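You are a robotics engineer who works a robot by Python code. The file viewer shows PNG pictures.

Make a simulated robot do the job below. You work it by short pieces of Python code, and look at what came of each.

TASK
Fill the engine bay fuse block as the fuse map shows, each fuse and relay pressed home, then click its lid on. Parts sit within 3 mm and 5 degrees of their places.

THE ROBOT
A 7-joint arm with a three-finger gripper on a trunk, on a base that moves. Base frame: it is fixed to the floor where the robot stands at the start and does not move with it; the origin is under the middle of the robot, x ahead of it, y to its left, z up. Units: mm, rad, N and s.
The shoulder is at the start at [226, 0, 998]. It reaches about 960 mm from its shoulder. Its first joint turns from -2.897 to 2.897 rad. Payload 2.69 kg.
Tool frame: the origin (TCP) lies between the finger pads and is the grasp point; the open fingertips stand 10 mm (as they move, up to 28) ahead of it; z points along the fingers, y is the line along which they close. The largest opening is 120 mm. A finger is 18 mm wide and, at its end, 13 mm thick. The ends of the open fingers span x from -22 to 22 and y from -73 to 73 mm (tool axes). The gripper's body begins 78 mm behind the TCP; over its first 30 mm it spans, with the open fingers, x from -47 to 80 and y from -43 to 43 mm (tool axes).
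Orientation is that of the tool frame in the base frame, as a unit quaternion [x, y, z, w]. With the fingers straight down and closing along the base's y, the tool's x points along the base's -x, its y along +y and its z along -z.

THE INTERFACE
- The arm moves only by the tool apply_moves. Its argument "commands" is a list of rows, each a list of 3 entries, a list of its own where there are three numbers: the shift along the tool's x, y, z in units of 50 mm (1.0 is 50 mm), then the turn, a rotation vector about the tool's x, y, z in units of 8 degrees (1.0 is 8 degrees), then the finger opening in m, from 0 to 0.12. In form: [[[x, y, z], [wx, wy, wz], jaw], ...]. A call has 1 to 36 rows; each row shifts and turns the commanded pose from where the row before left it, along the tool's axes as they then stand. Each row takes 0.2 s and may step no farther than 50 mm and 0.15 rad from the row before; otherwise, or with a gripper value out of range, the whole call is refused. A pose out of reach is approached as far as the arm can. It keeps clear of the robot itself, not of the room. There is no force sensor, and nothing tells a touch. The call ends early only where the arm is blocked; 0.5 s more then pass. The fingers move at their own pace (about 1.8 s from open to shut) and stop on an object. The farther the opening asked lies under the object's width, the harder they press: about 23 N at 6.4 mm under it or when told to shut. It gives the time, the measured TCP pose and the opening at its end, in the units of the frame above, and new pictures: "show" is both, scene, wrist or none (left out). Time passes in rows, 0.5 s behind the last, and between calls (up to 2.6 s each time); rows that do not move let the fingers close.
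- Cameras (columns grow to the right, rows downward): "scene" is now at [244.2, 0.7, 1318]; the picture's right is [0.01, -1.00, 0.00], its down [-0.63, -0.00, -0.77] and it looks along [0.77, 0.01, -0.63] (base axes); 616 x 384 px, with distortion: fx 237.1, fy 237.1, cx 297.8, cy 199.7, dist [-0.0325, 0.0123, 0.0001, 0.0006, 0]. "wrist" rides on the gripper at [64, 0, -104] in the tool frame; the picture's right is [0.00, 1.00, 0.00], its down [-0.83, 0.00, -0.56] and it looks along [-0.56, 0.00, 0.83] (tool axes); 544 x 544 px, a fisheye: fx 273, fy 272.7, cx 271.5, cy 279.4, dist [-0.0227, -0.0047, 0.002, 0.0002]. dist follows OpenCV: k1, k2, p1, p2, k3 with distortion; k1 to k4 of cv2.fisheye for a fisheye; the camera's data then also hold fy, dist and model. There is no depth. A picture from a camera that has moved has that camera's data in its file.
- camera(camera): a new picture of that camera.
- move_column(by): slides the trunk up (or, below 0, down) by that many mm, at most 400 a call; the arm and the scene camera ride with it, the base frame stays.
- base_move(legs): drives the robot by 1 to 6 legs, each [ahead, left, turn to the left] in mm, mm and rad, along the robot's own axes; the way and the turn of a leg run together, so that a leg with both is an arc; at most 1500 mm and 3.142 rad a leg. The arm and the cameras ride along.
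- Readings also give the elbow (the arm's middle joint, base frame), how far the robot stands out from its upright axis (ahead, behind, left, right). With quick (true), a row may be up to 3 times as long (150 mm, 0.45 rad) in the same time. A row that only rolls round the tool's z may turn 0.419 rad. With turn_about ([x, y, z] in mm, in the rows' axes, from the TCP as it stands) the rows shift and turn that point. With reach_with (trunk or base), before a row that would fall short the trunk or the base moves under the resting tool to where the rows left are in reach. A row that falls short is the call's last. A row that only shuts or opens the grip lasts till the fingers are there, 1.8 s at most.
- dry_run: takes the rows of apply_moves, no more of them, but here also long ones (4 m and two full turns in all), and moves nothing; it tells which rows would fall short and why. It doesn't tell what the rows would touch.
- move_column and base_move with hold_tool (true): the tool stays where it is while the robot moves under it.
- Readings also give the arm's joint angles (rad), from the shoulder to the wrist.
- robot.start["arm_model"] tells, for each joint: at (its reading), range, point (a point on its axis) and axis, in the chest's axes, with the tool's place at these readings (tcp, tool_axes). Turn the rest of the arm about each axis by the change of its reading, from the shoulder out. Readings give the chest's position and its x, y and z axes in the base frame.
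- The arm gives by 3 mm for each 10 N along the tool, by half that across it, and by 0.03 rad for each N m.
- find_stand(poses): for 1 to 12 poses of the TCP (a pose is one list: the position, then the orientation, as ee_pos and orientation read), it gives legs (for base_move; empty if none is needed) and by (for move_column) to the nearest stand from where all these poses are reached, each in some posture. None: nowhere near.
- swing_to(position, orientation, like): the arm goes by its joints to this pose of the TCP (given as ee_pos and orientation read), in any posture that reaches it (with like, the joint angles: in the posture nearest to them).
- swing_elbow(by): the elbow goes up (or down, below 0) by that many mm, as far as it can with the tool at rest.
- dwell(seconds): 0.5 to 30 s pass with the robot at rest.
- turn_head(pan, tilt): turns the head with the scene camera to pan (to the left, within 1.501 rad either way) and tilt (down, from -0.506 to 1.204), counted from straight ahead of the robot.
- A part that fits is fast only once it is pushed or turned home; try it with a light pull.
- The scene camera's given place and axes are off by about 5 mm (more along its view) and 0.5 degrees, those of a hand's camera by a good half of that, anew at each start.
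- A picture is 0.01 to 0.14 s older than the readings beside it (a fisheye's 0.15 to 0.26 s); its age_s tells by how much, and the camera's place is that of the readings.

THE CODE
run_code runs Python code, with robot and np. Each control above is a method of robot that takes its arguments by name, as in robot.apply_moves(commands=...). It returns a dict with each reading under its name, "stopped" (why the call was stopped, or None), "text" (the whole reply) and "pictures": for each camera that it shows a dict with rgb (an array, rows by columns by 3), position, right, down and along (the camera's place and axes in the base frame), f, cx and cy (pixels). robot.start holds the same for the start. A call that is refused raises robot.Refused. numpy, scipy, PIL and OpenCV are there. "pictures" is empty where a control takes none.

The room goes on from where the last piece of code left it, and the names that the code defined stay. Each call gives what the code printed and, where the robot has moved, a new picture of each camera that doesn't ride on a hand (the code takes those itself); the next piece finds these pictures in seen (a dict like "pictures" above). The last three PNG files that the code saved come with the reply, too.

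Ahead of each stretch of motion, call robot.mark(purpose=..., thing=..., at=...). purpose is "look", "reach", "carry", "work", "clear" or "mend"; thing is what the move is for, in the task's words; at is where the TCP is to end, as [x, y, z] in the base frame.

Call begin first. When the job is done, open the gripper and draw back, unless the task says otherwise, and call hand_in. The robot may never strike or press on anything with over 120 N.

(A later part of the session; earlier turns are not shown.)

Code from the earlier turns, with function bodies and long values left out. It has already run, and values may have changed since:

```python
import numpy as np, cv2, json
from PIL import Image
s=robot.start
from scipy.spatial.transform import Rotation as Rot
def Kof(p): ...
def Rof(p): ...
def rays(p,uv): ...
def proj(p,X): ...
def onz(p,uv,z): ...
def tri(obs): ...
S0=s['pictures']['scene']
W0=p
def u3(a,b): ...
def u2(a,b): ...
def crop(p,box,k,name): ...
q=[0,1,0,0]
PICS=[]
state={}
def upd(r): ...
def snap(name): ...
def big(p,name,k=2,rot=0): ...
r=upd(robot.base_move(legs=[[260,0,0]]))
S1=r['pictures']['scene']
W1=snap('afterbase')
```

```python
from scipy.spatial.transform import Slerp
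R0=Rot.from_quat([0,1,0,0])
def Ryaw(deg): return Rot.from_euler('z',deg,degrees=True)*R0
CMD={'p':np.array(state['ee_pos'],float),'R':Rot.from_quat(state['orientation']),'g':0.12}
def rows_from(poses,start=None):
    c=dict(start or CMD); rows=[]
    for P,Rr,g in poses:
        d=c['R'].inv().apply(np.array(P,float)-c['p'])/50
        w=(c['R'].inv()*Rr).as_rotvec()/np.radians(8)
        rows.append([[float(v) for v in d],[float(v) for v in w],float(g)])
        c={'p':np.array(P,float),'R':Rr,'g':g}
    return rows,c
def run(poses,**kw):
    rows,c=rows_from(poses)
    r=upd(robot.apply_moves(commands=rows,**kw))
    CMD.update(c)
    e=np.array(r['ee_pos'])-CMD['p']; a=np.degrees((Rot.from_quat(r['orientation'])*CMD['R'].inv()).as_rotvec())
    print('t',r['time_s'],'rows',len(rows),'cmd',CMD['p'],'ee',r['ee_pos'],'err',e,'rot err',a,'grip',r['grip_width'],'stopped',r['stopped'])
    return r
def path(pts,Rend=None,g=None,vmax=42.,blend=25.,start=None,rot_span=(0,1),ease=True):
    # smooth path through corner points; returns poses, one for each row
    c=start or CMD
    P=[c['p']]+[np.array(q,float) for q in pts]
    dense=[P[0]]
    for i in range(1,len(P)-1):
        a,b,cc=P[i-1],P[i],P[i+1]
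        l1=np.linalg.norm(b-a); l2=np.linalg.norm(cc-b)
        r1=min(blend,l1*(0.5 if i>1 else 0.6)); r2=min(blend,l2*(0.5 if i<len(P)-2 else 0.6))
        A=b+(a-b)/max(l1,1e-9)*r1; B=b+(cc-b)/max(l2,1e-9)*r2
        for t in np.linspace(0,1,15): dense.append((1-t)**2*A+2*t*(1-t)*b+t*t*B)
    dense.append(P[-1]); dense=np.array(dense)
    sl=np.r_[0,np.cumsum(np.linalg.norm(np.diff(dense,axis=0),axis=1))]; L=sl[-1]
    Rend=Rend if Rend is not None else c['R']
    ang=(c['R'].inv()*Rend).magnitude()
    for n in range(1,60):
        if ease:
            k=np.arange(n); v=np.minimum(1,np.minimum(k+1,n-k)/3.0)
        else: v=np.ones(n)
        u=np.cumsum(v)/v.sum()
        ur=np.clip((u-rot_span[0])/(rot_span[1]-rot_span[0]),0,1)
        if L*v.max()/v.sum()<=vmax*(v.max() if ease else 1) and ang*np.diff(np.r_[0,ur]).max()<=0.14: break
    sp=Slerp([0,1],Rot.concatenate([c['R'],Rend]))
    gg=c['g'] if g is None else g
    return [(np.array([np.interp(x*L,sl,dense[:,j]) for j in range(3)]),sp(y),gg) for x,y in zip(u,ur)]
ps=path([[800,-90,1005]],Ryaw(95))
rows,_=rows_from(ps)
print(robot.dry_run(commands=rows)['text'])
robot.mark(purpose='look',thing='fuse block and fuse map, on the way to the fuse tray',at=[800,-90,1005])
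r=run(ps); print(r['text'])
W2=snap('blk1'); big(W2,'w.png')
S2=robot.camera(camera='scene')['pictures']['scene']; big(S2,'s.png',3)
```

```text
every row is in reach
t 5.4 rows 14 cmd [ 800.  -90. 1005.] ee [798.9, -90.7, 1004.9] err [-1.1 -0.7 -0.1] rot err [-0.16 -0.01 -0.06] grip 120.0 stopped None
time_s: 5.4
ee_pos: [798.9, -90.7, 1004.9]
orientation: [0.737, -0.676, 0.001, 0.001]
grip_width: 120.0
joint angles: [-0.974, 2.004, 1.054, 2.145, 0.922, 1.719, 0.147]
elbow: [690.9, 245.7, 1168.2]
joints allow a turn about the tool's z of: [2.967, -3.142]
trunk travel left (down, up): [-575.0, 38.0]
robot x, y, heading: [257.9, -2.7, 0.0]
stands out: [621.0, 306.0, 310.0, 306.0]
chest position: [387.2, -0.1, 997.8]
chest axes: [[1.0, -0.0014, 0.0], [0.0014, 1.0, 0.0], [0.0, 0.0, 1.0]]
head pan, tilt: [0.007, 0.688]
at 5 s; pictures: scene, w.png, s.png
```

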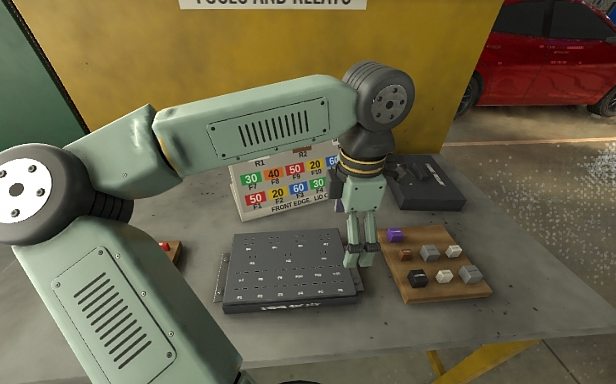

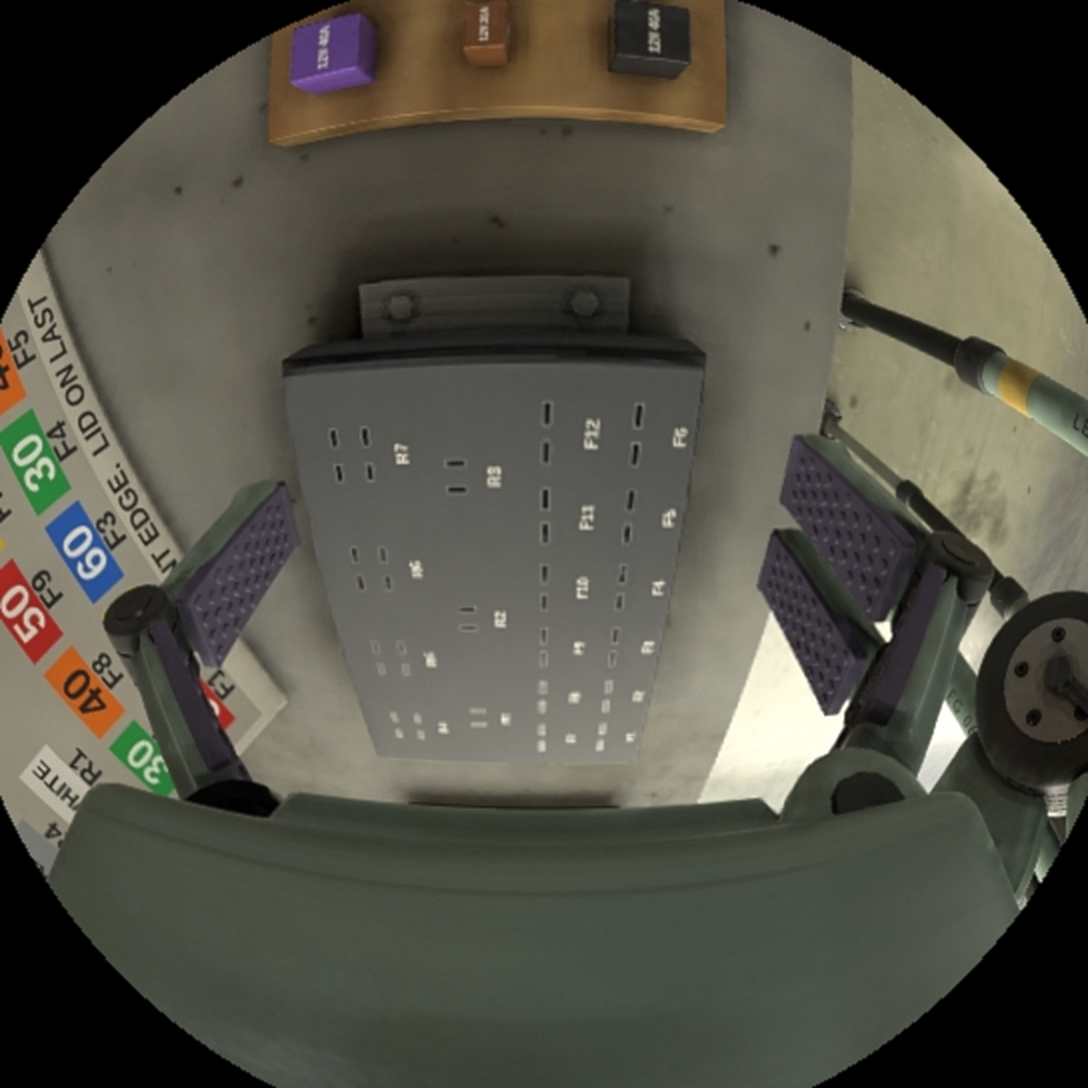

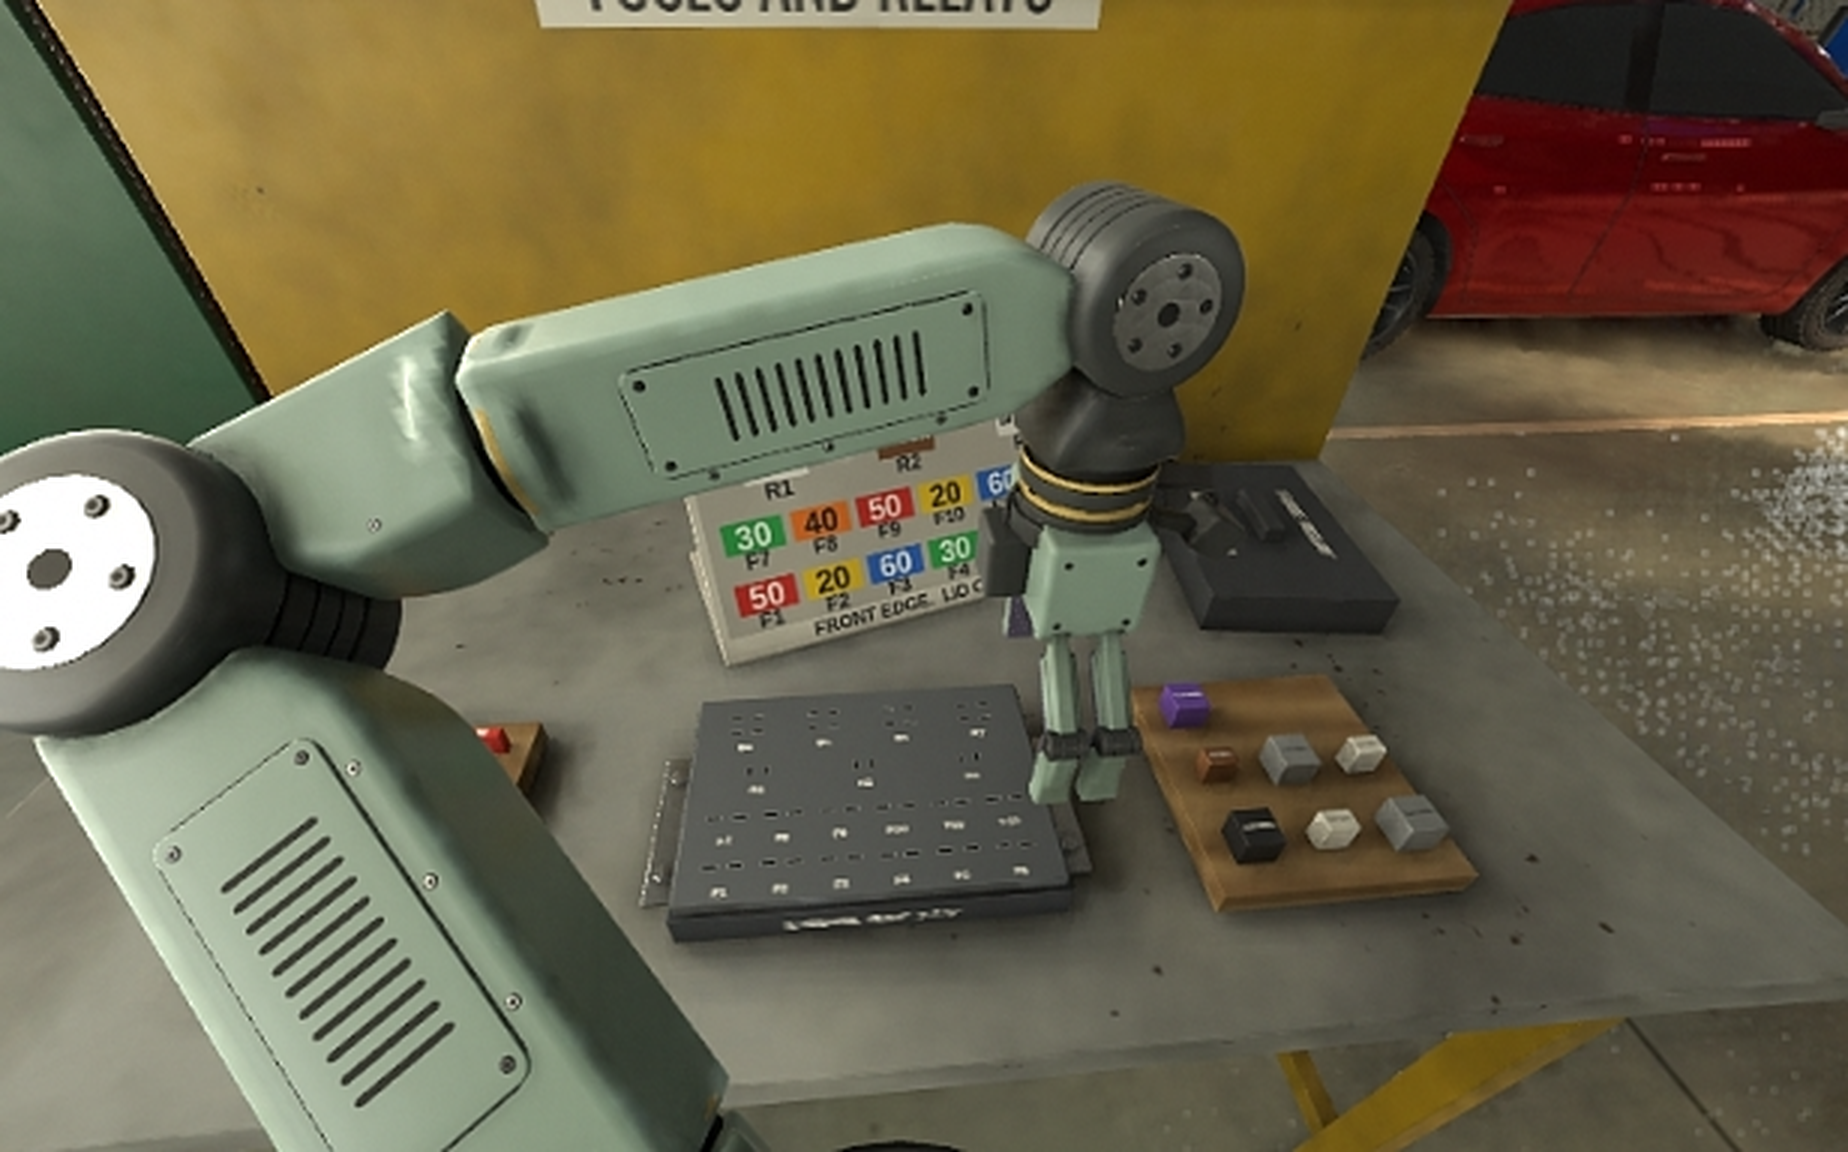

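```python
robot.mark(purpose='reach',thing='first fuse in the fuse tray (passing over the block)',at=[790,135,990])
ps=path([[790,135,990]],Ryaw(95),g=0.024)
r=run(ps); print(r['text'])
W3=snap('blk2'); big(W3,'w.png')
S3=robot.camera(camera='scene')['pictures']['scene']; crop(S3,(210,90,390,230),8,'s.png')
```

```text
t 7.5 rows 8 cmd [790. 135. 990.] ee [791.4, 134.7, 989.2] err [ 1.4 -0.3 -0.8] rot err [-0.07 -0.25 -0.22] grip 24.0 stopped None
time_s: 7.5
ee_pos: [791.4, 134.7, 989.2]
orientation: [0.736, -0.677, 0.002, -0.001]
grip_width: 24.0
joint angles: [-1.587, 1.862, 1.037, 2.155, 1.019, 1.819, 0.766]
elbow: [512.2, 340.2, 1120.0]
joints allow a turn about the tool's z of: [2.269, -0.349]
trunk travel left (down, up): [-575.0, 38.0]
robot x, y, heading: [257.9, -2.7, 0.0]
stands out: [581.0, 306.0, 415.0, 306.0]
chest position: [386.1, -1.2, 996.4]
chest axes: [[1.0, -0.0014, 0.0], [0.0014, 1.0, 0.0], [0.0, 0.0, 1.0]]
head pan, tilt: [0.007, 0.688]
at 7 s; pictures: scene, w.png, s.png
```

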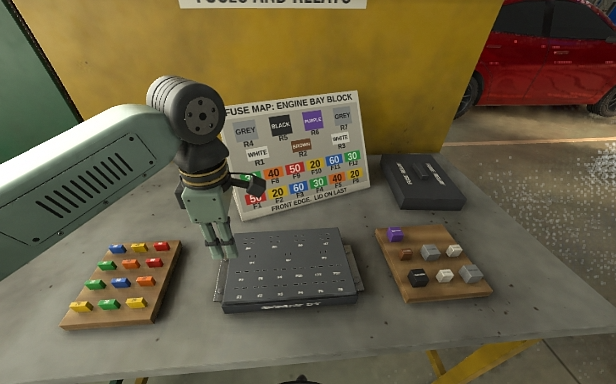

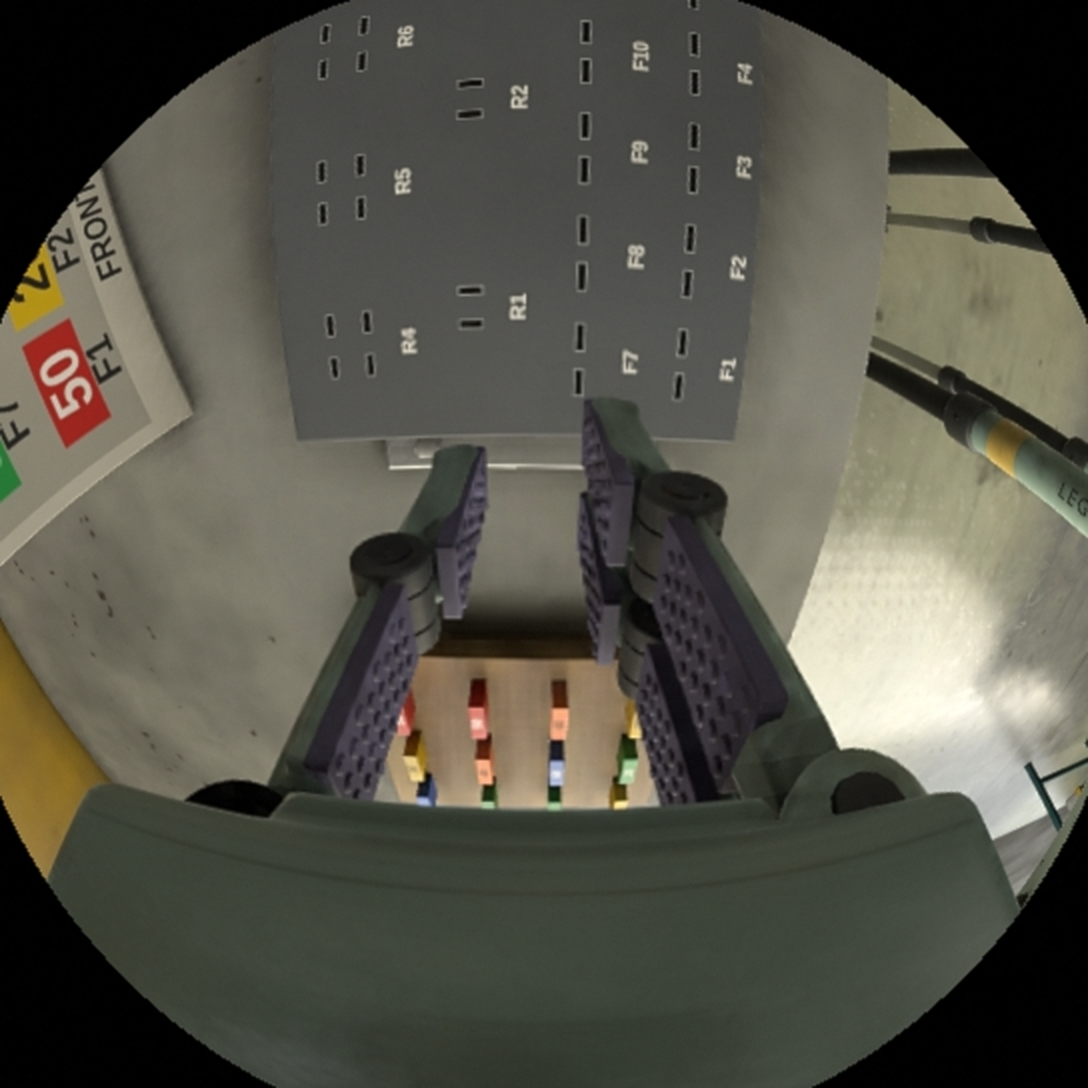

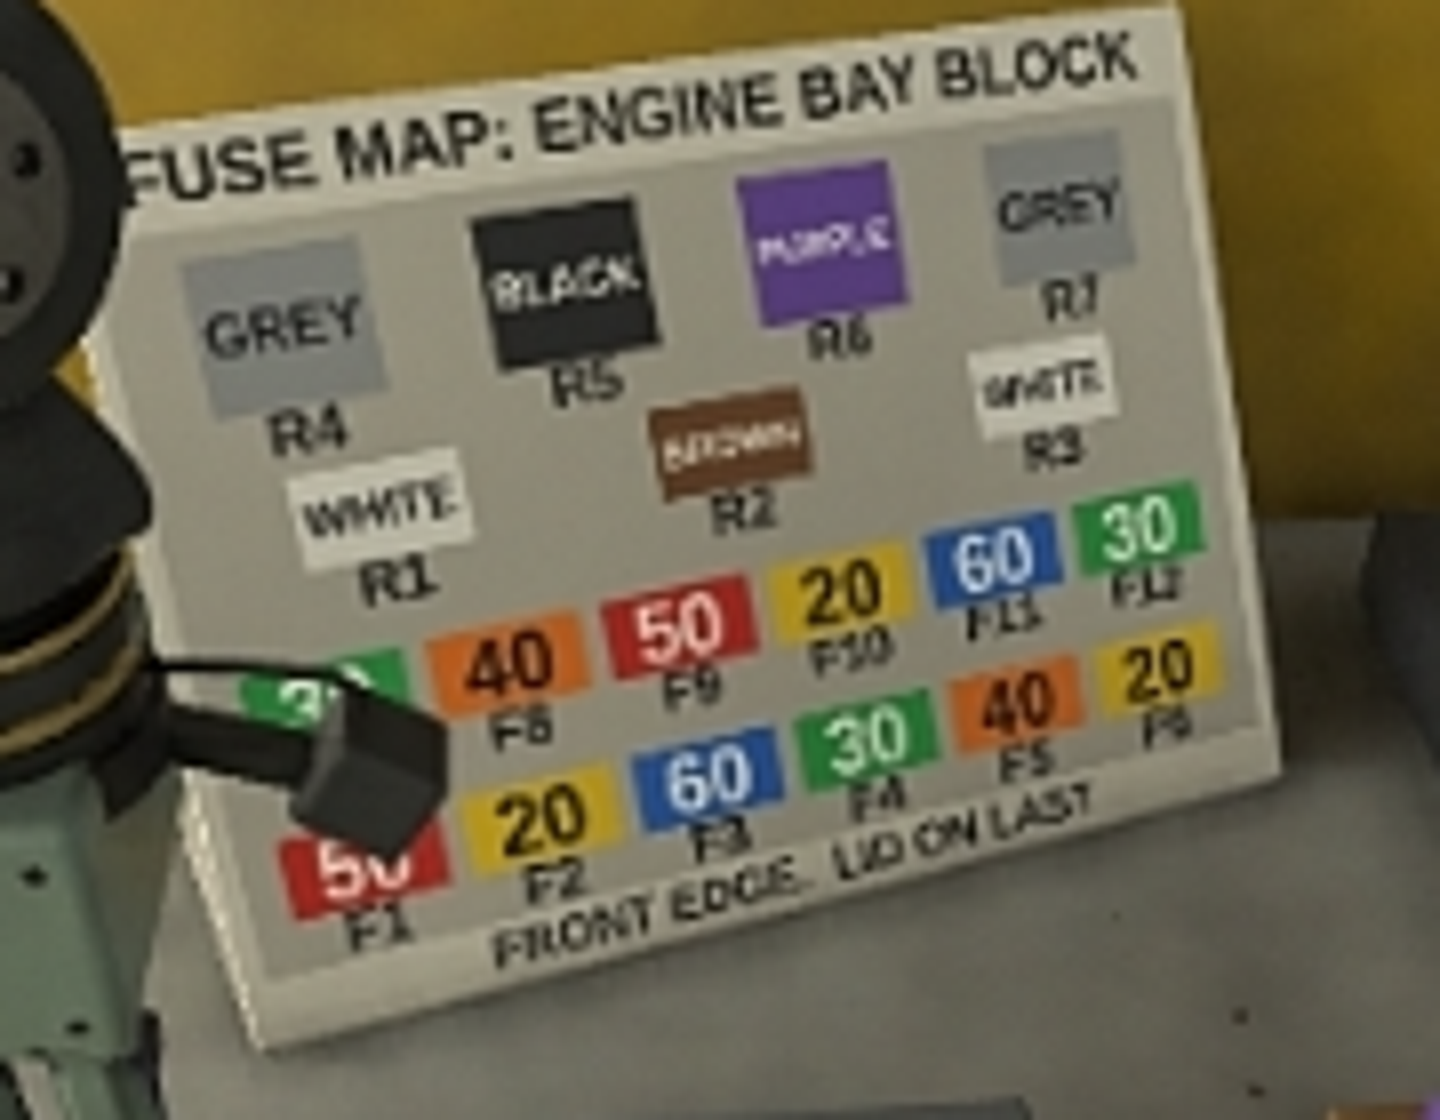

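```python
from scipy.optimize import least_squares
from scipy import ndimage as ndi
o3={'F10':[(586,32),(586,70)],'F9':[(585,125),(584,169)],'F8':[(583,229),(581,275)],'F7':[(580,336),(578,381)],
'F4':[(694,44),(694,82)],'F3':[(694,135),(692,179)],'F2':[(690,238),(687,283)],'F1':[(682,342),(678,386)],
'R2':[(470,83),(469,114)],'R1':[(470,290),(470,324)],
'R6':[(325,33),(323,69),(364,25),(362,61)],'R5':[(322,171),(322,213),(360,165),(361,207)],'R4':[(330,325),(334,367),(367,321),(370,364)]}
o2={'F12':[(547,413),(546,452)],'F11':[(546,498),(545,533)],'F10':[(545,573),(544,602)],'F9':[(544,636),(543,659)],
'F6':[(638,415),(635,454)],'F5':[(630,499),(627,533)],'F4':[(623,573),(619,602)],'F3':[(615,636),(612,659)],
'R3':[(456,464),(457,490)],'R2':[(468,609),(469,628)],
'R7':[(334,437),(339,472),(365,436),(370,471)],'R6':[(354,554),(361,583),(383,554),(388,583)]}
def gray(p): return p['rgb'].astype(np.float32).mean(2)
def darkc(p,uv,rad=9):
    G=gray(p); K=4
    x0,y0=int(round(uv[0]))-rad,int(round(uv[1]))-rad
    sub=G[max(y0,0):y0+2*rad+1,max(x0,0):x0+2*rad+1]; x0=max(x0,0);y0=max(y0,0)
    up=cv2.resize(sub,None,fx=K,fy=K,interpolation=cv2.INTER_CUBIC)
    bg=np.median(sub); cx=int((uv[0]-x0+.5)*K); cy=int((uv[1]-y0+.5)*K)
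    loc=up[max(cy-6,0):cy+7,max(cx-6,0):cx+7]; mn=loc.min()
    th=bg-0.3*(bg-mn)
    lab,n=ndi.label(up<th)
    iy,ix=np.unravel_index(loc.argmin(),loc.shape); l=lab[max(cy-6,0)+iy,max(cx-6,0)+ix]
    w=np.where(lab==l,th-up,0); c=ndi.center_of_mass(w)
    return np.array([x0+(c[1]+.5)/K-.5,y0+(c[0]+.5)/K-.5]),bg-mn
O2={k:[darkc(W2,u2(*a))[0] for a in v] for k,v in o2.items()}
O3={k:[darkc(W3,u2(*a))[0] for a in v] for k,v in o3.items()}
for k in O2:
    if k in O3:
        for a,b in zip(O2[k],O3[k]): print(k,tri([(W2,a),(W3,b)]))
Rz=Rot.from_euler('z',5,degrees=True)
for nm,W,O in(('W2',W2,O2),('W3',W3,O3)):
    for k,v in O.items():
        X=Rz.inv().apply(onz(W,v,894)-[820,20,894])[:,:2]; print(nm,k,X.mean(0),(X-X.mean(0)).ravel())
for W in (W0,W1,W2,W3):
    Re=Rot.from_quat(W['q']); print(Re.inv().apply(W['position']-W['ee']), np.round(Re.inv().as_matrix()@Rof(W),4).tolist())
```

```text
F10 (array([791.2 , -11.09, 904.  ]), [array([1.7, 0.1]), array([-2.4, -0.2])])
F10 (array([789.95,   5.76, 904.71]), [array([1.6, 0.1]), array([-2.3, -0.2])])
F9 (array([788.28,  27.14, 903.7 ]), [array([1.5, 0.1]), array([-2.4, -0.2])])
F9 (array([786.92,  43.45, 902.23]), [array([1.5, 0.1]), array([-2.4, -0.2])])
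F4 (array([755.57, -12.71, 906.45]), [array([1.7, 0.3]), array([-2.3, -0.3])])
F4 (array([753.99,   3.32, 904.98]), [array([1.6, 0.3]), array([-2.3, -0.3])])
F3 (array([752.37,  24.59, 904.77]), [array([1.5, 0.3]), array([-2.4, -0.4])])
F3 (array([750.75,  40.85, 902.88]), [array([1.5, 0.3]), array([-2.4, -0.4])])
R2 (array([826.36,  13.27, 904.96]), [array([ 1.6, -0.1]), array([-2.4,  0. ])])
R2 (array([825.75,  25.37, 904.59]), [array([ 1.4, -0.1]), array([-2.2,  0. ])])
R6 (array([880.68, -14.32, 904.08]), [array([ 1.4, -0.3]), array([-1.9,  0.2])])
R6 (array([878.89,   2.37, 905.2 ]), [array([ 1.3, -0.3]), array([-1.9,  0.2])])
R6 (array([866.19, -15.01, 904.88]), [array([ 1.5, -0.2]), array([-2.1,  0.1])])
R6 (array([865.24,   0.82, 903.92]), [array([ 1.4, -0.2]), array([-2. ,  0.2])])
W2 F12 [-30.63 -92.21] [-0.18 -8.83  0.18  8.83]
W2 F11 [-30.17 -52.47] [-0.02 -8.39  0.02  8.39]
W2 F10 [-29.8  -12.46] [-0.1  -9.15  0.1   9.15]
W2 F9 [-29.43  26.12] [-0.04 -7.83  0.04  7.83]
W2 F6 [-68.65 -91.83] [-0.09 -8.66  0.09  8.66]
W2 F5 [-68.16 -51.99] [-0.14 -8.69  0.14  8.69]
W2 F4 [-67.66 -10.53] [-0.04 -7.92  0.04  7.92]
W2 F3 [-67.18  27.23] [-0.11 -7.62  0.11  7.62]
W2 R3 [  8.56 -72.27] [-0.22 -6.33  0.22  6.33]
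W2 R2 [9.41 7.91] [-0.12 -6.22  0.12  6.22]
W2 R7 [ 55.33 -84.15] [ 7.35 -8.72  7.55  8.6  -7.56 -8.7  -7.34  8.83]
W2 R6 [ 55.86 -23.47] [ 7.4  -9.18  7.51  9.33 -7.46 -8.07 -7.44  7.91]
W3 F10 [-33.54 -23.91] [-0.11 -8.77  0.11  8.77]
W3 F9 [-33.08  16.48] [-0.08 -8.71  0.08  8.71]
W3 F8 [-32.58  56.76] [-0.09 -8.71  0.09  8.71]
W3 F7 [-32.13  97.18] [-0.11 -8.69  0.11  8.69]
W3 F4 [-71.8  -23.45] [-0.12 -8.87  0.12  8.87]
W3 F3 [-71.29  16.88] [-0.12 -8.79  0.12  8.79]
W3 F2 [-70.79  57.1 ] [-0.11 -8.77  0.11  8.77]
W3 F1 [-70.32  97.46] [-0.1  -8.75  0.1   8.75]
W3 R2 [ 5.86 -4.15] [-0.3  -6.44  0.3   6.44]
W3 R1 [ 6.92 76.57] [ 0.08 -6.29 -0.08  6.29]
W3 R6 [ 52.62 -35.43] [ 7.43 -8.66  7.6   8.49 -7.61 -8.48 -7.42  8.64]
W3 R5 [53.28 26.21] [ 7.41 -8.7   7.6   8.48 -7.61 -8.52 -7.4   8.73]
W3 R4 [53.95 87.93] [ 7.42 -8.63  7.58  8.4  -7.55 -8.47 -7.45  8.7 ]
[  64.5    1.1 -102. ] [[0.0045, -0.8307, -0.5567], [1.0, 0.0046, 0.0011], [0.0017, -0.5567, 0.8307]]
[  65.3   -0.2 -103.6] [[0.0027, -0.832, -0.5548], [1.0, 0.0018, 0.0023], [-0.0009, -0.5548, 0.832]]
[  63.58   -1.74 -103.62] [[0.0021, -0.8307, -0.5568], [1.0, 0.0008, 0.0026], [-0.0018, -0.5568, 0.8307]]
[  64.51    0.53 -103.4 ] [[0.004, -0.8305, -0.557], [1.0, 0.0024, 0.0035], [-0.0015, -0.557, 0.8305]]
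at 7 s; pictures: none, as the robot has not moved
```

```python
def slotmodel(m):
    fp,fs,x1,x2,x3,x4,mp,ms,rp,rs,rt=m
    S={}
    for i in range(6):
        y=(2.5-i)*fp
        S['F%d'%(i+1)]=[(x1,y-fs/2,0),(x1,y+fs/2,0)]; S['F%d'%(i+7)]=[(x2,y-fs/2,0),(x2,y+fs/2,0)]
    for i in range(3):
        y=(1-i)*mp; S['R%d'%(i+1)]=[(x3,y-ms/2,0),(x3,y+ms/2,0)]
    for i in range(4):
        y=(1.5-i)*rp; S['R%d'%(i+4)]=[(x4+rt/2,y-rs/2,0),(x4+rt/2,y+rs/2,0),(x4-rt/2,y-rs/2,0),(x4-rt/2,y+rs/2,0)]
    return {k:np.array(v,float) for k,v in S.items()}
def camat(p,pos,Rm):
    q=dict(p); q['position']=np.array(pos,float); q['right'],q['down'],q['along']=Rm[:,0],Rm[:,1],Rm[:,2]; return q
def campert(p,d):
    Rm=Rof(p); return camat(p,p['position']+Rm@d[:3],Rm@Rot.from_rotvec(d[3:6]).as_matrix())
def b2w(B,X): return Rot.from_euler('z',B[3]).apply(X)+B[:3]
O2g={k:v for k,v in O2.items() if k in('F12','F11','F6','F5','R3','R7','R2','F4')}
def res(x):
    m=np.r_[38,x[0],-58,x[1:9]]; S=slotmodel(m); B=np.array([810,15,905,np.radians(4.4)]); out=[]
    for W,O,d in((W2,O2g,x[9:15]),(W3,O3,x[15:21])):
        c=campert(W,d)
        for k,v in O.items(): out.append((proj(c,b2w(B,S[k]))-np.array(v)).ravel())
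    return np.concatenate(out)
x0=np.r_[16.5,-22,15,59,76,12,58,16,14,np.zeros(12)]
f=least_squares(res,x0,loss='soft_l1',f_scale=0.3); print(f.x[:9], np.std(f.fun), np.abs(f.fun).max())
print(f.x[9:12],np.degrees(f.x[12:15]),f.x[15:18],np.degrees(f.x[18:21]))
c2=campert(W2,f.x[9:15]); c3=campert(W3,f.x[15:21])
print(c2['position'],W2['position'],c3['position'],W3['position'],np.linalg.norm(c3['position']-c2['position']),np.linalg.norm(W3['position']-W2['position']))
def ortho(c,z,B,xr,yr,k=6):
    # picture up = block +x, picture left = block +y
    xs=np.arange(xr[1],xr[0],-1/k); ys=np.arange(yr[1],yr[0],-1/k)
    Y,X=np.meshgrid(ys,xs); P=b2w(B,np.c_[X.ravel(),Y.ravel(),np.full(X.size,z)])
    uv=proj(c,P).reshape(X.shape+(2,)).astype(np.float32)
    return cv2.remap(c['rgb'],uv[...,0],uv[...,1],cv2.INTER_CUBIC)
B=np.array([810,15,905,np.radians(4.4)])
Image.fromarray(ortho(c3,0,B,(-100,100),(-50,150),6)).save('a.png')
Image.fromarray(ortho(c2,0,B,(-100,100),(-160,40),6)).save('b.png')
```

```text
[ 16.5  -21.96  14.98  59.2   75.99  11.96  58.05  16.2   14.11] 0.22555187077086866 1.7389168937962154
[ 0.61 -1.98 -1.43] [0.07 0.51 0.33] [-0.44 -3.32 -1.6 ] [-0.06  0.09  0.05]
[ 805.71 -156.09 1108.79] [ 806.1 -153.6 1108.7] [ 796.56   66.91 1092.18] [ 795.8   70.5 1092.7] 223.79878179866486 224.90642498603725
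at 7 s; pictures: a.png, b.png
```

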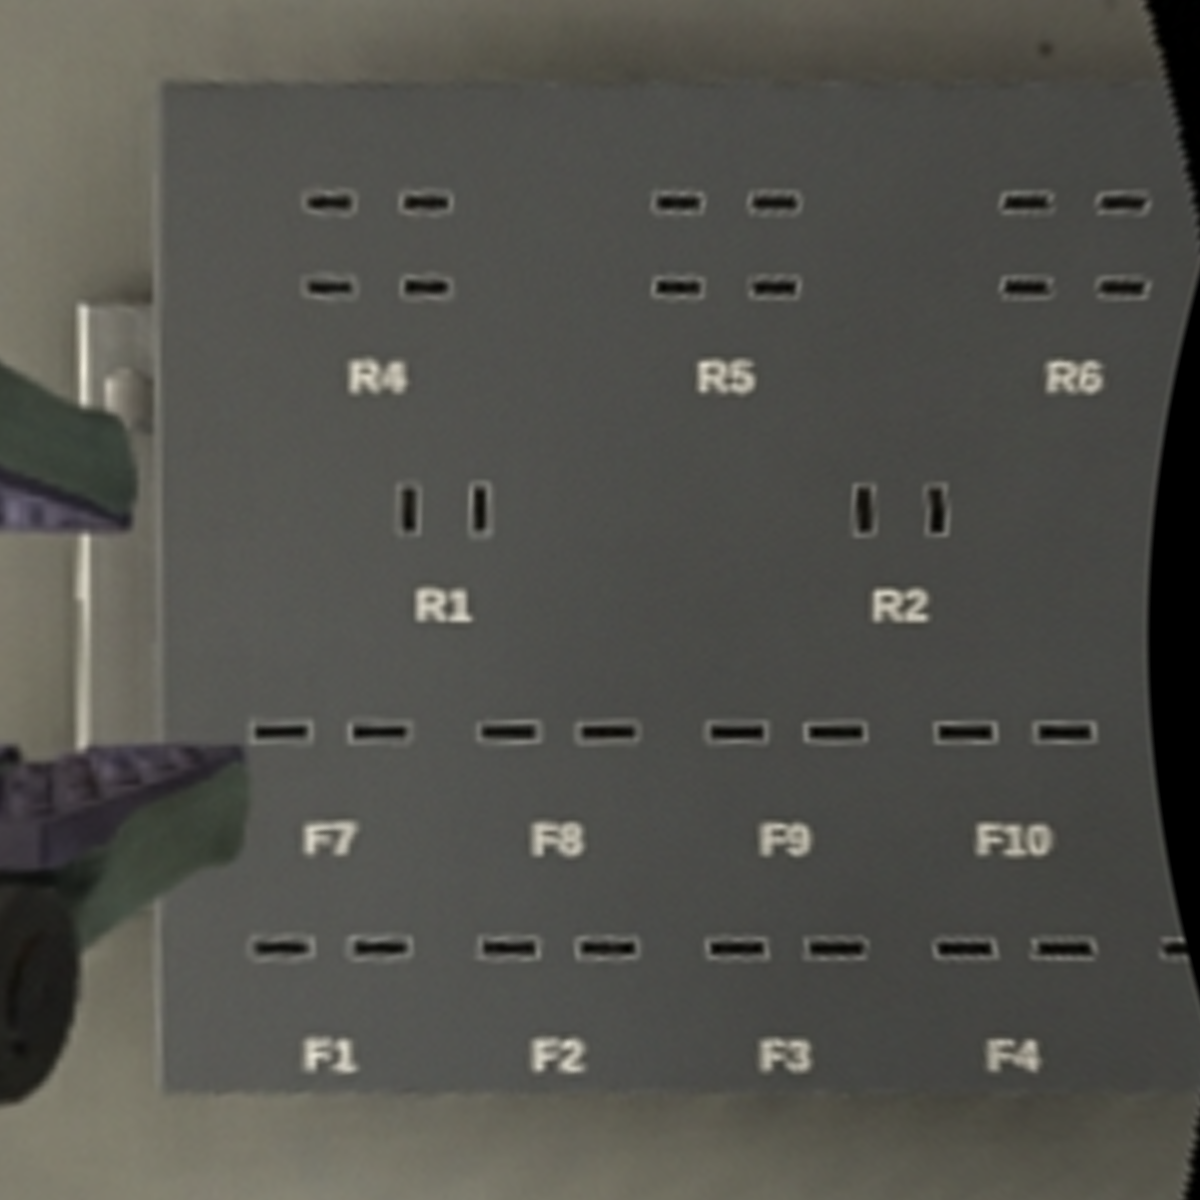

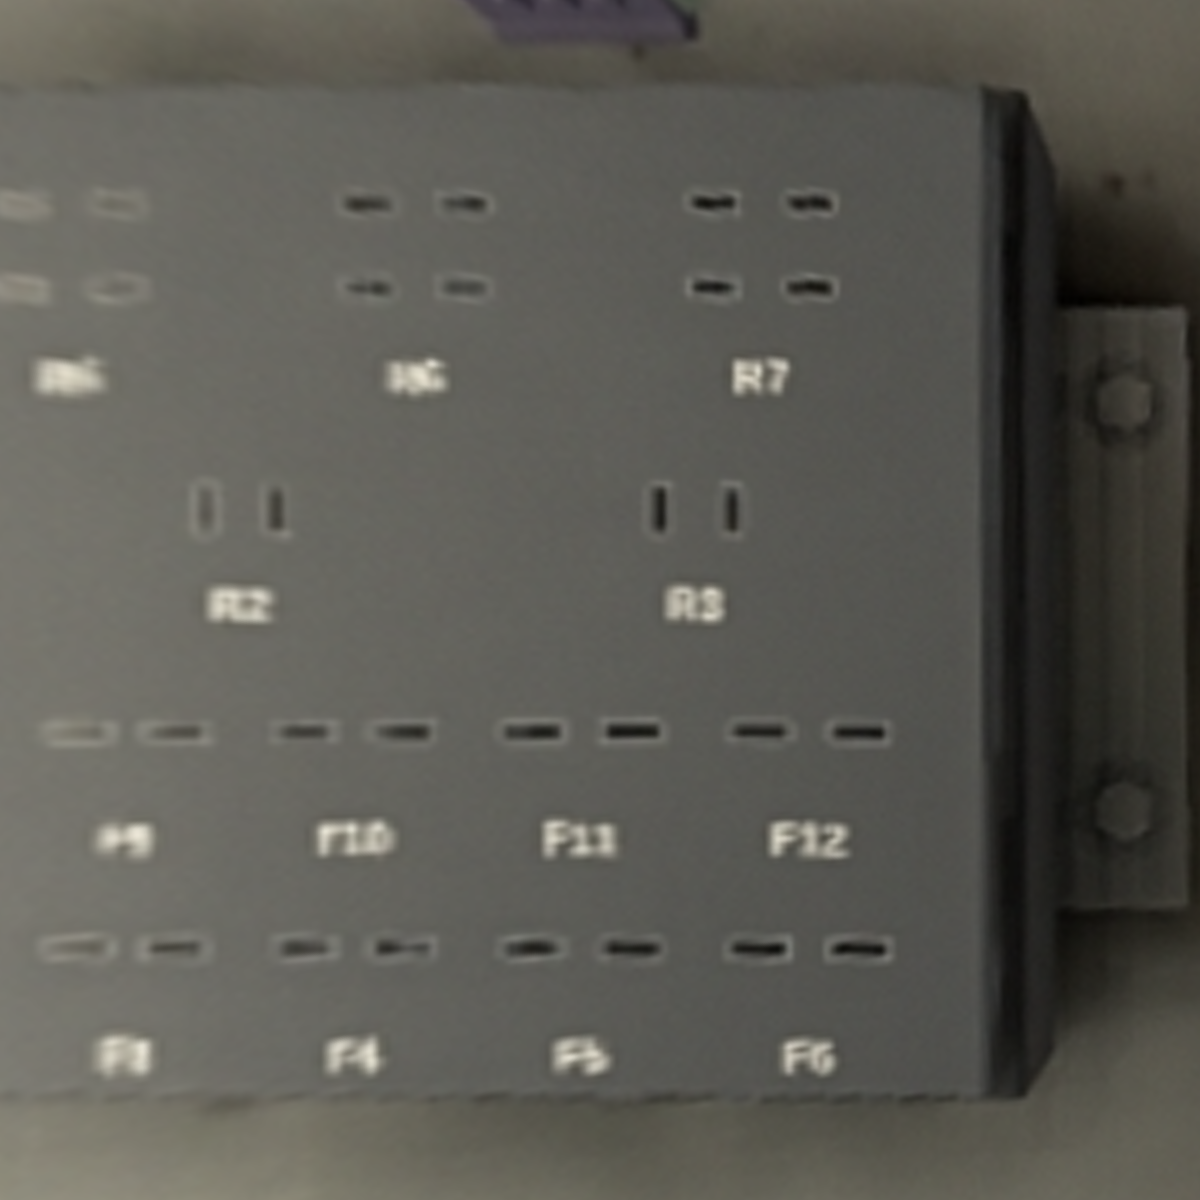

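```python
from PIL import ImageDraw
def zoom(p,box,k,name=None,pts=None,lines=None,gain=1.0,grid=10,gamma=1.0):
    a=(np.clip(p['rgb'].astype(float)*gain/255,0,1)**gamma*255).astype(np.uint8)
    im=Image.fromarray(a).crop(box); im=im.resize((im.width*k,im.height*k),Image.BICUBIC); d=ImageDraw.Draw(im)
    T=lambda q:((q[0]-box[0]+.5)*k-.5,(q[1]-box[1]+.5)*k-.5)
    if grid:
        for x in range((box[0]//grid+1)*grid,box[2],grid):
            X=T((x,0))[0]; d.line([(X,0),(X,8)],fill=(255,255,0)); d.text((X+2,8),str(x),fill=(255,255,0))
        for y in range((box[1]//grid+1)*grid,box[3],grid):
            Y=T((0,y))[1]; d.line([(0,Y),(8,Y)],fill=(255,255,0)); d.text((10,Y-5),str(y),fill=(255,255,0))
    for q in (pts if pts is not None else []):
        X,Y=T(q); d.line([(X-4,Y),(X+4,Y)],fill=(0,255,255)); d.line([(X,Y-4),(X,Y+4)],fill=(0,255,255))
    for l in (lines or []):
        d.line([T(q) for q in l],fill=(0,255,255))
    if name: im.save(name)
    return im
zoom(W3,(200,185,340,345),8,'a.png',gain=1.8)
zoom(W2,(70,200,190,350),8,'b.png',gain=1.8)
zoom(W2,(360,200,480,370),7,'c.png',gain=1.8)
```

```text
at 7 s; pictures: a.png, b.png, c.png
```

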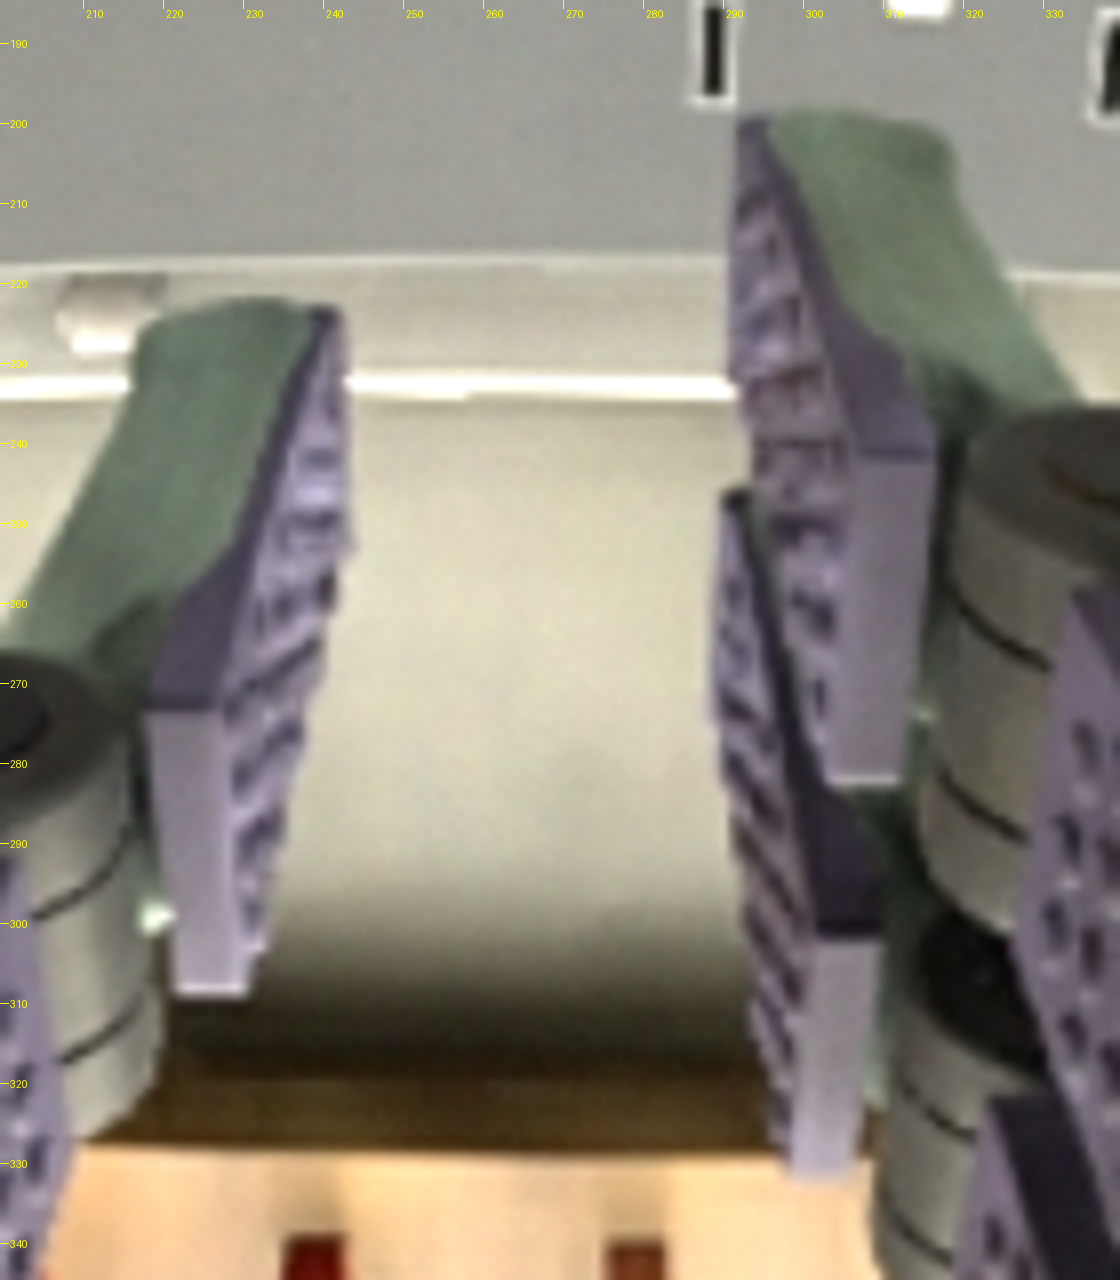

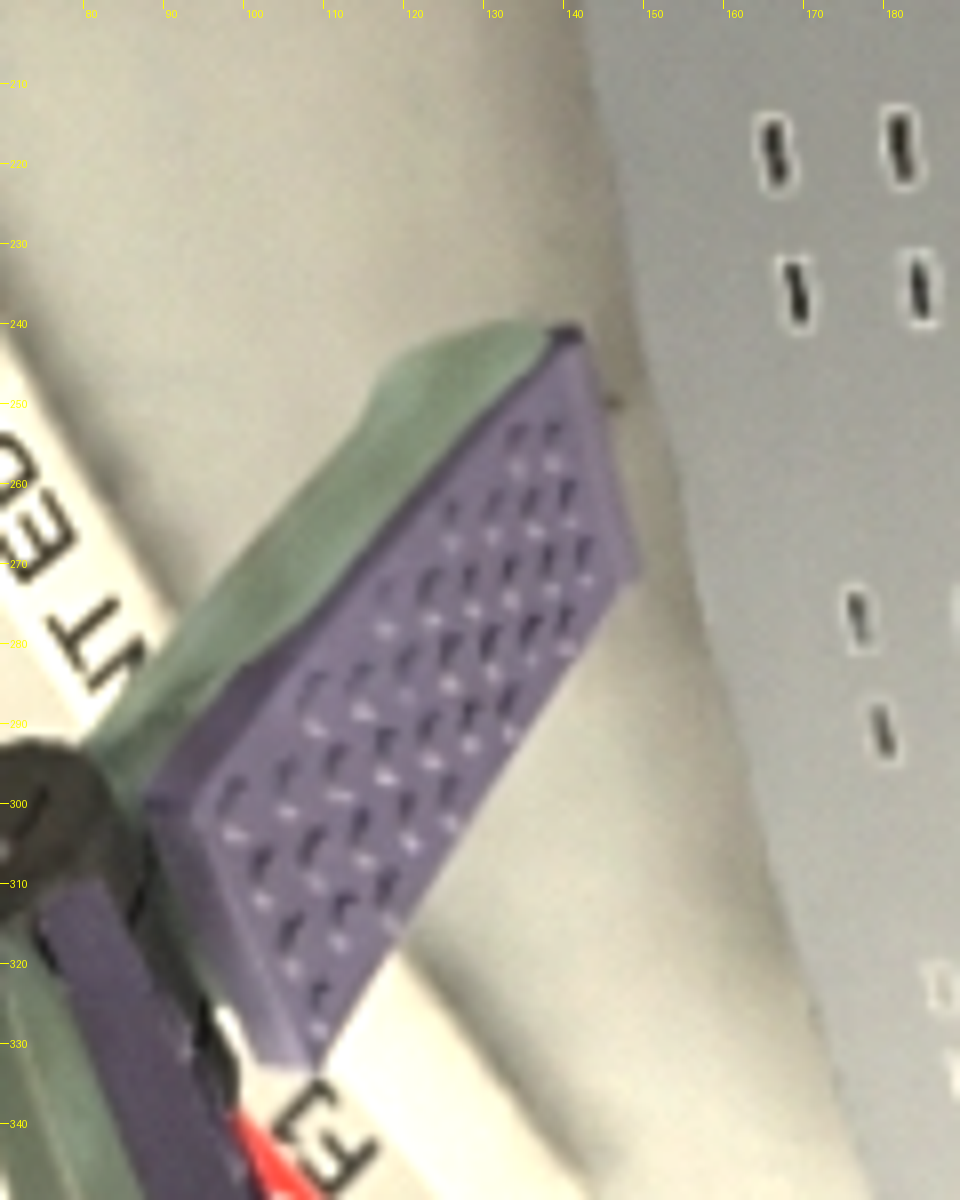

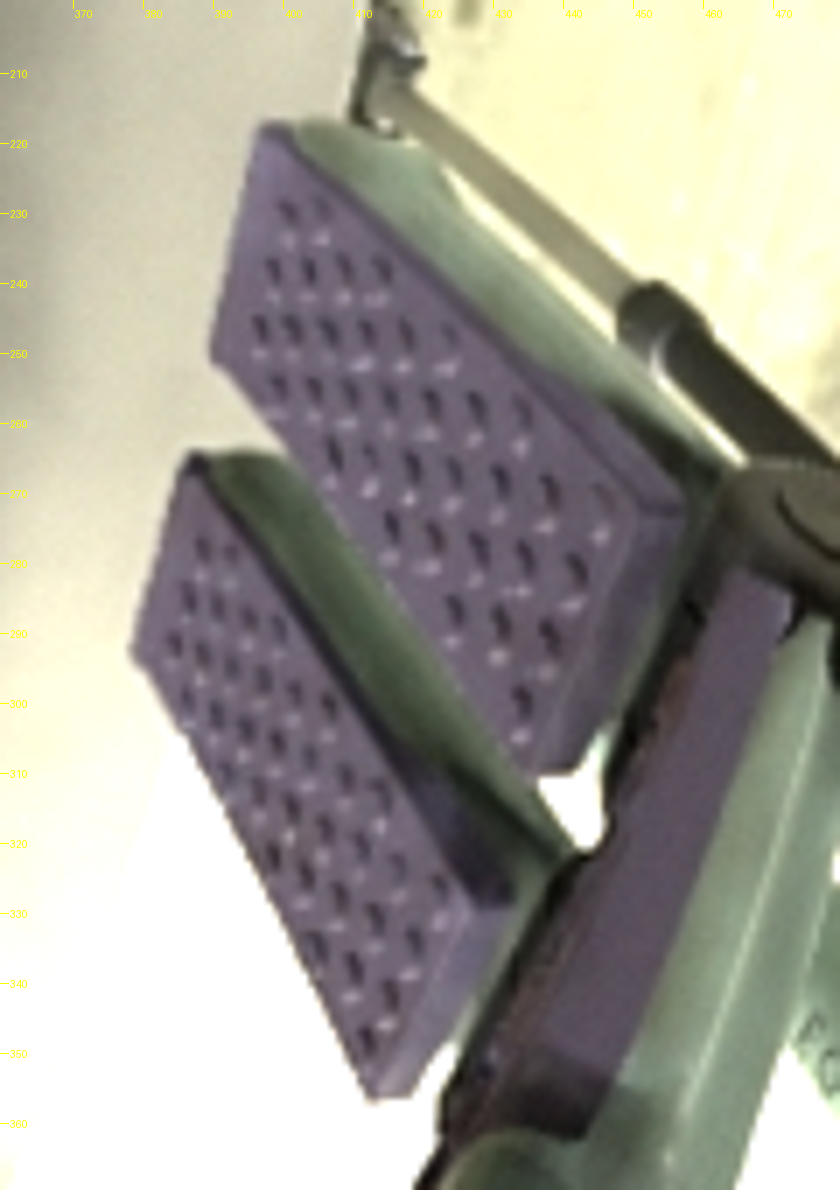

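```python
Rc0=np.array([[0,-0.8307,-0.5567],[1,0,0],[0,-0.5567,0.8307]]); U,_,Vt=np.linalg.svd(Rc0); Rc0=U@Vt
Cnom=camat(W3,[64,0,-104],Rc0)
pad120=np.array([(142.6,240.7),(149.7,271.8),(94,302.5),(109.5,333.3),(396,217.3),(389.5,250.8),(450.3,272.8),(435.5,310.3),(385.7,264.8),(378,293),(426.5,329.3),(412.5,357)])
pad24=np.array([(242.2,223),(244,253),(227.5,273.3),(230.5,309),(291.7,199.5),(290.5,233),(306.5,242),(303,282.5),(289.8,246),(288.5,274),(301.8,301.8),(298.5,331.7)])
def pads(w,zt,hw,xo,L,tilt=0):
    out=[]
    for xc,sg in((0,-1),(xo,1),(-xo,1)):
        for z,dy in((zt,0),(zt-L,tilt)):
            for sx in(1,-1): out.append((xc+sx*hw,sg*(w/2+dy),z))
    return np.array(out)
def res(x):
    c=campert(Cnom,x[:6])
    return np.r_[(proj(c,pads(120+x[10],10,*x[7:10],x[11]))-pad120).ravel(),(proj(c,pads(24+x[10],x[6],*x[7:10],x[11]))-pad24).ravel()]
f=least_squares(res,np.r_[np.zeros(6),25,9,13,35,0,0]); print(f.x[:3],np.degrees(f.x[3:6]),f.x[6:],f.fun.std())
Cf=campert(Cnom,f.x[:6]); print(Cf['position']); print(f.fun.reshape(-1,2).T)
def onplane(c,uv,ax,val):
    d=rays(c,uv); t=(val-c['position'][ax])/d[:,ax]; return c['position']+d*t[:,None]
print(onplane(Cnom,pad120[:4],1,-60),onplane(Cnom,pad120[4:],1,60))
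```

```text
[ 1.17 -0.8   4.01] [-0.67  0.59 -0.23] [27.99  8.53 12.96 46.03  0.43  1.76] 0.5778390372736995
[  62.43    1.17 -100.22]
[[-0.05  0.04  0.03  0.05  0.47 -0.11  0.5  -0.72 -0.11  0.3   0.18 -0.44  0.42 -0.08 -0.5   0.21  0.03 -0.1   0.3   0.26 -0.1  -0.13 -0.31 -0.16]
 [ 1.13 -0.52 -1.45  1.25  0.83 -0.72 -0.5   0.91  0.6  -0.7  -0.69  0.18  0.85  0.03  0.09  0.09  0.45 -1.71 -0.32  0.41  0.46 -0.66 -0.35  0.37]]
[[ 14.51 -60.     2.24]
 [ -2.32 -60.     1.69]
 [ 14.35 -60.   -43.96]
 [ -0.73 -60.   -43.31]] [[ 22.6   60.    11.59]
 [  4.37  60.    11.13]
 [ 22.99  60.   -38.83]
 [  6.68  60.   -38.8 ]
 [ -4.32  60.    11.74]
 [-23.21  60.    12.35]
 [ -3.17  60.   -38.51]
 [-19.84  60.   -38.28]]
at 7 s; pictures: none, as the robot has not moved
```

```python
zoom(S3,(55,230,190,335),10,'a.png'); zoom(W3,(190,320,340,410),9,'b.png')
print('finger outer',onplane(Cf,[(216.5,229),(212,241),(200,262)],0,9),onplane(Cf,[(318.5,203),(324,218),(335,235)],0,22))
fs1={'b':(353,741),'y':(420,737),'r':(485,733),'g':(321,790),'o':(392,786),'r2':(463,781),'g2':(285,846),'b2':(361,842),'o2':(437,837),'y2':(242,912),'g3':(327,907),'y3':(408,901)}
for z in (900,):
  for k,v in fs1.items(): print(k,onz(S1,u3(*v),z)[0])
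print(tri([(S1,u3(463,781)),(W3,u2(478,723))]),tri([(S1,u3(437,837)),(W3,u2(560,723))]))
```

```text
finger outer [[  9.   -24.46  20.87]
 [  9.   -24.23   7.64]
 [  9.   -25.7  -10.65]] [[ 22.    24.62  22.9 ]
 [ 22.    23.71   3.26]
 [ 22.    24.81 -13.13]]
b [842.77 411.95 900.  ]
y [847.27 362.43 900.  ]
r [851.79 314.12 900.  ]
g [798.61 408.63 900.  ]
o [802.7  359.39 900.  ]
r2 [807.7  310.21 900.  ]
g2 [754.52 404.89 900.  ]
b2 [758.18 355.68 900.  ]
o2 [762.68 306.48 900.  ]
y2 [709.7  401.32 900.  ]
g3 [713.54 350.7  900.  ]
y3 [718.15 302.36 900.  ]
(array([811.51, 314.24, 896.41]), [array([-0.4, -0.5]), array([ 0.5, -0.9])]) (array([765.64, 310.1 , 896.3 ]), [array([-0.3, -0.3]), array([ 0.3, -0.6])])
at 7 s; pictures: a.png, b.png
```

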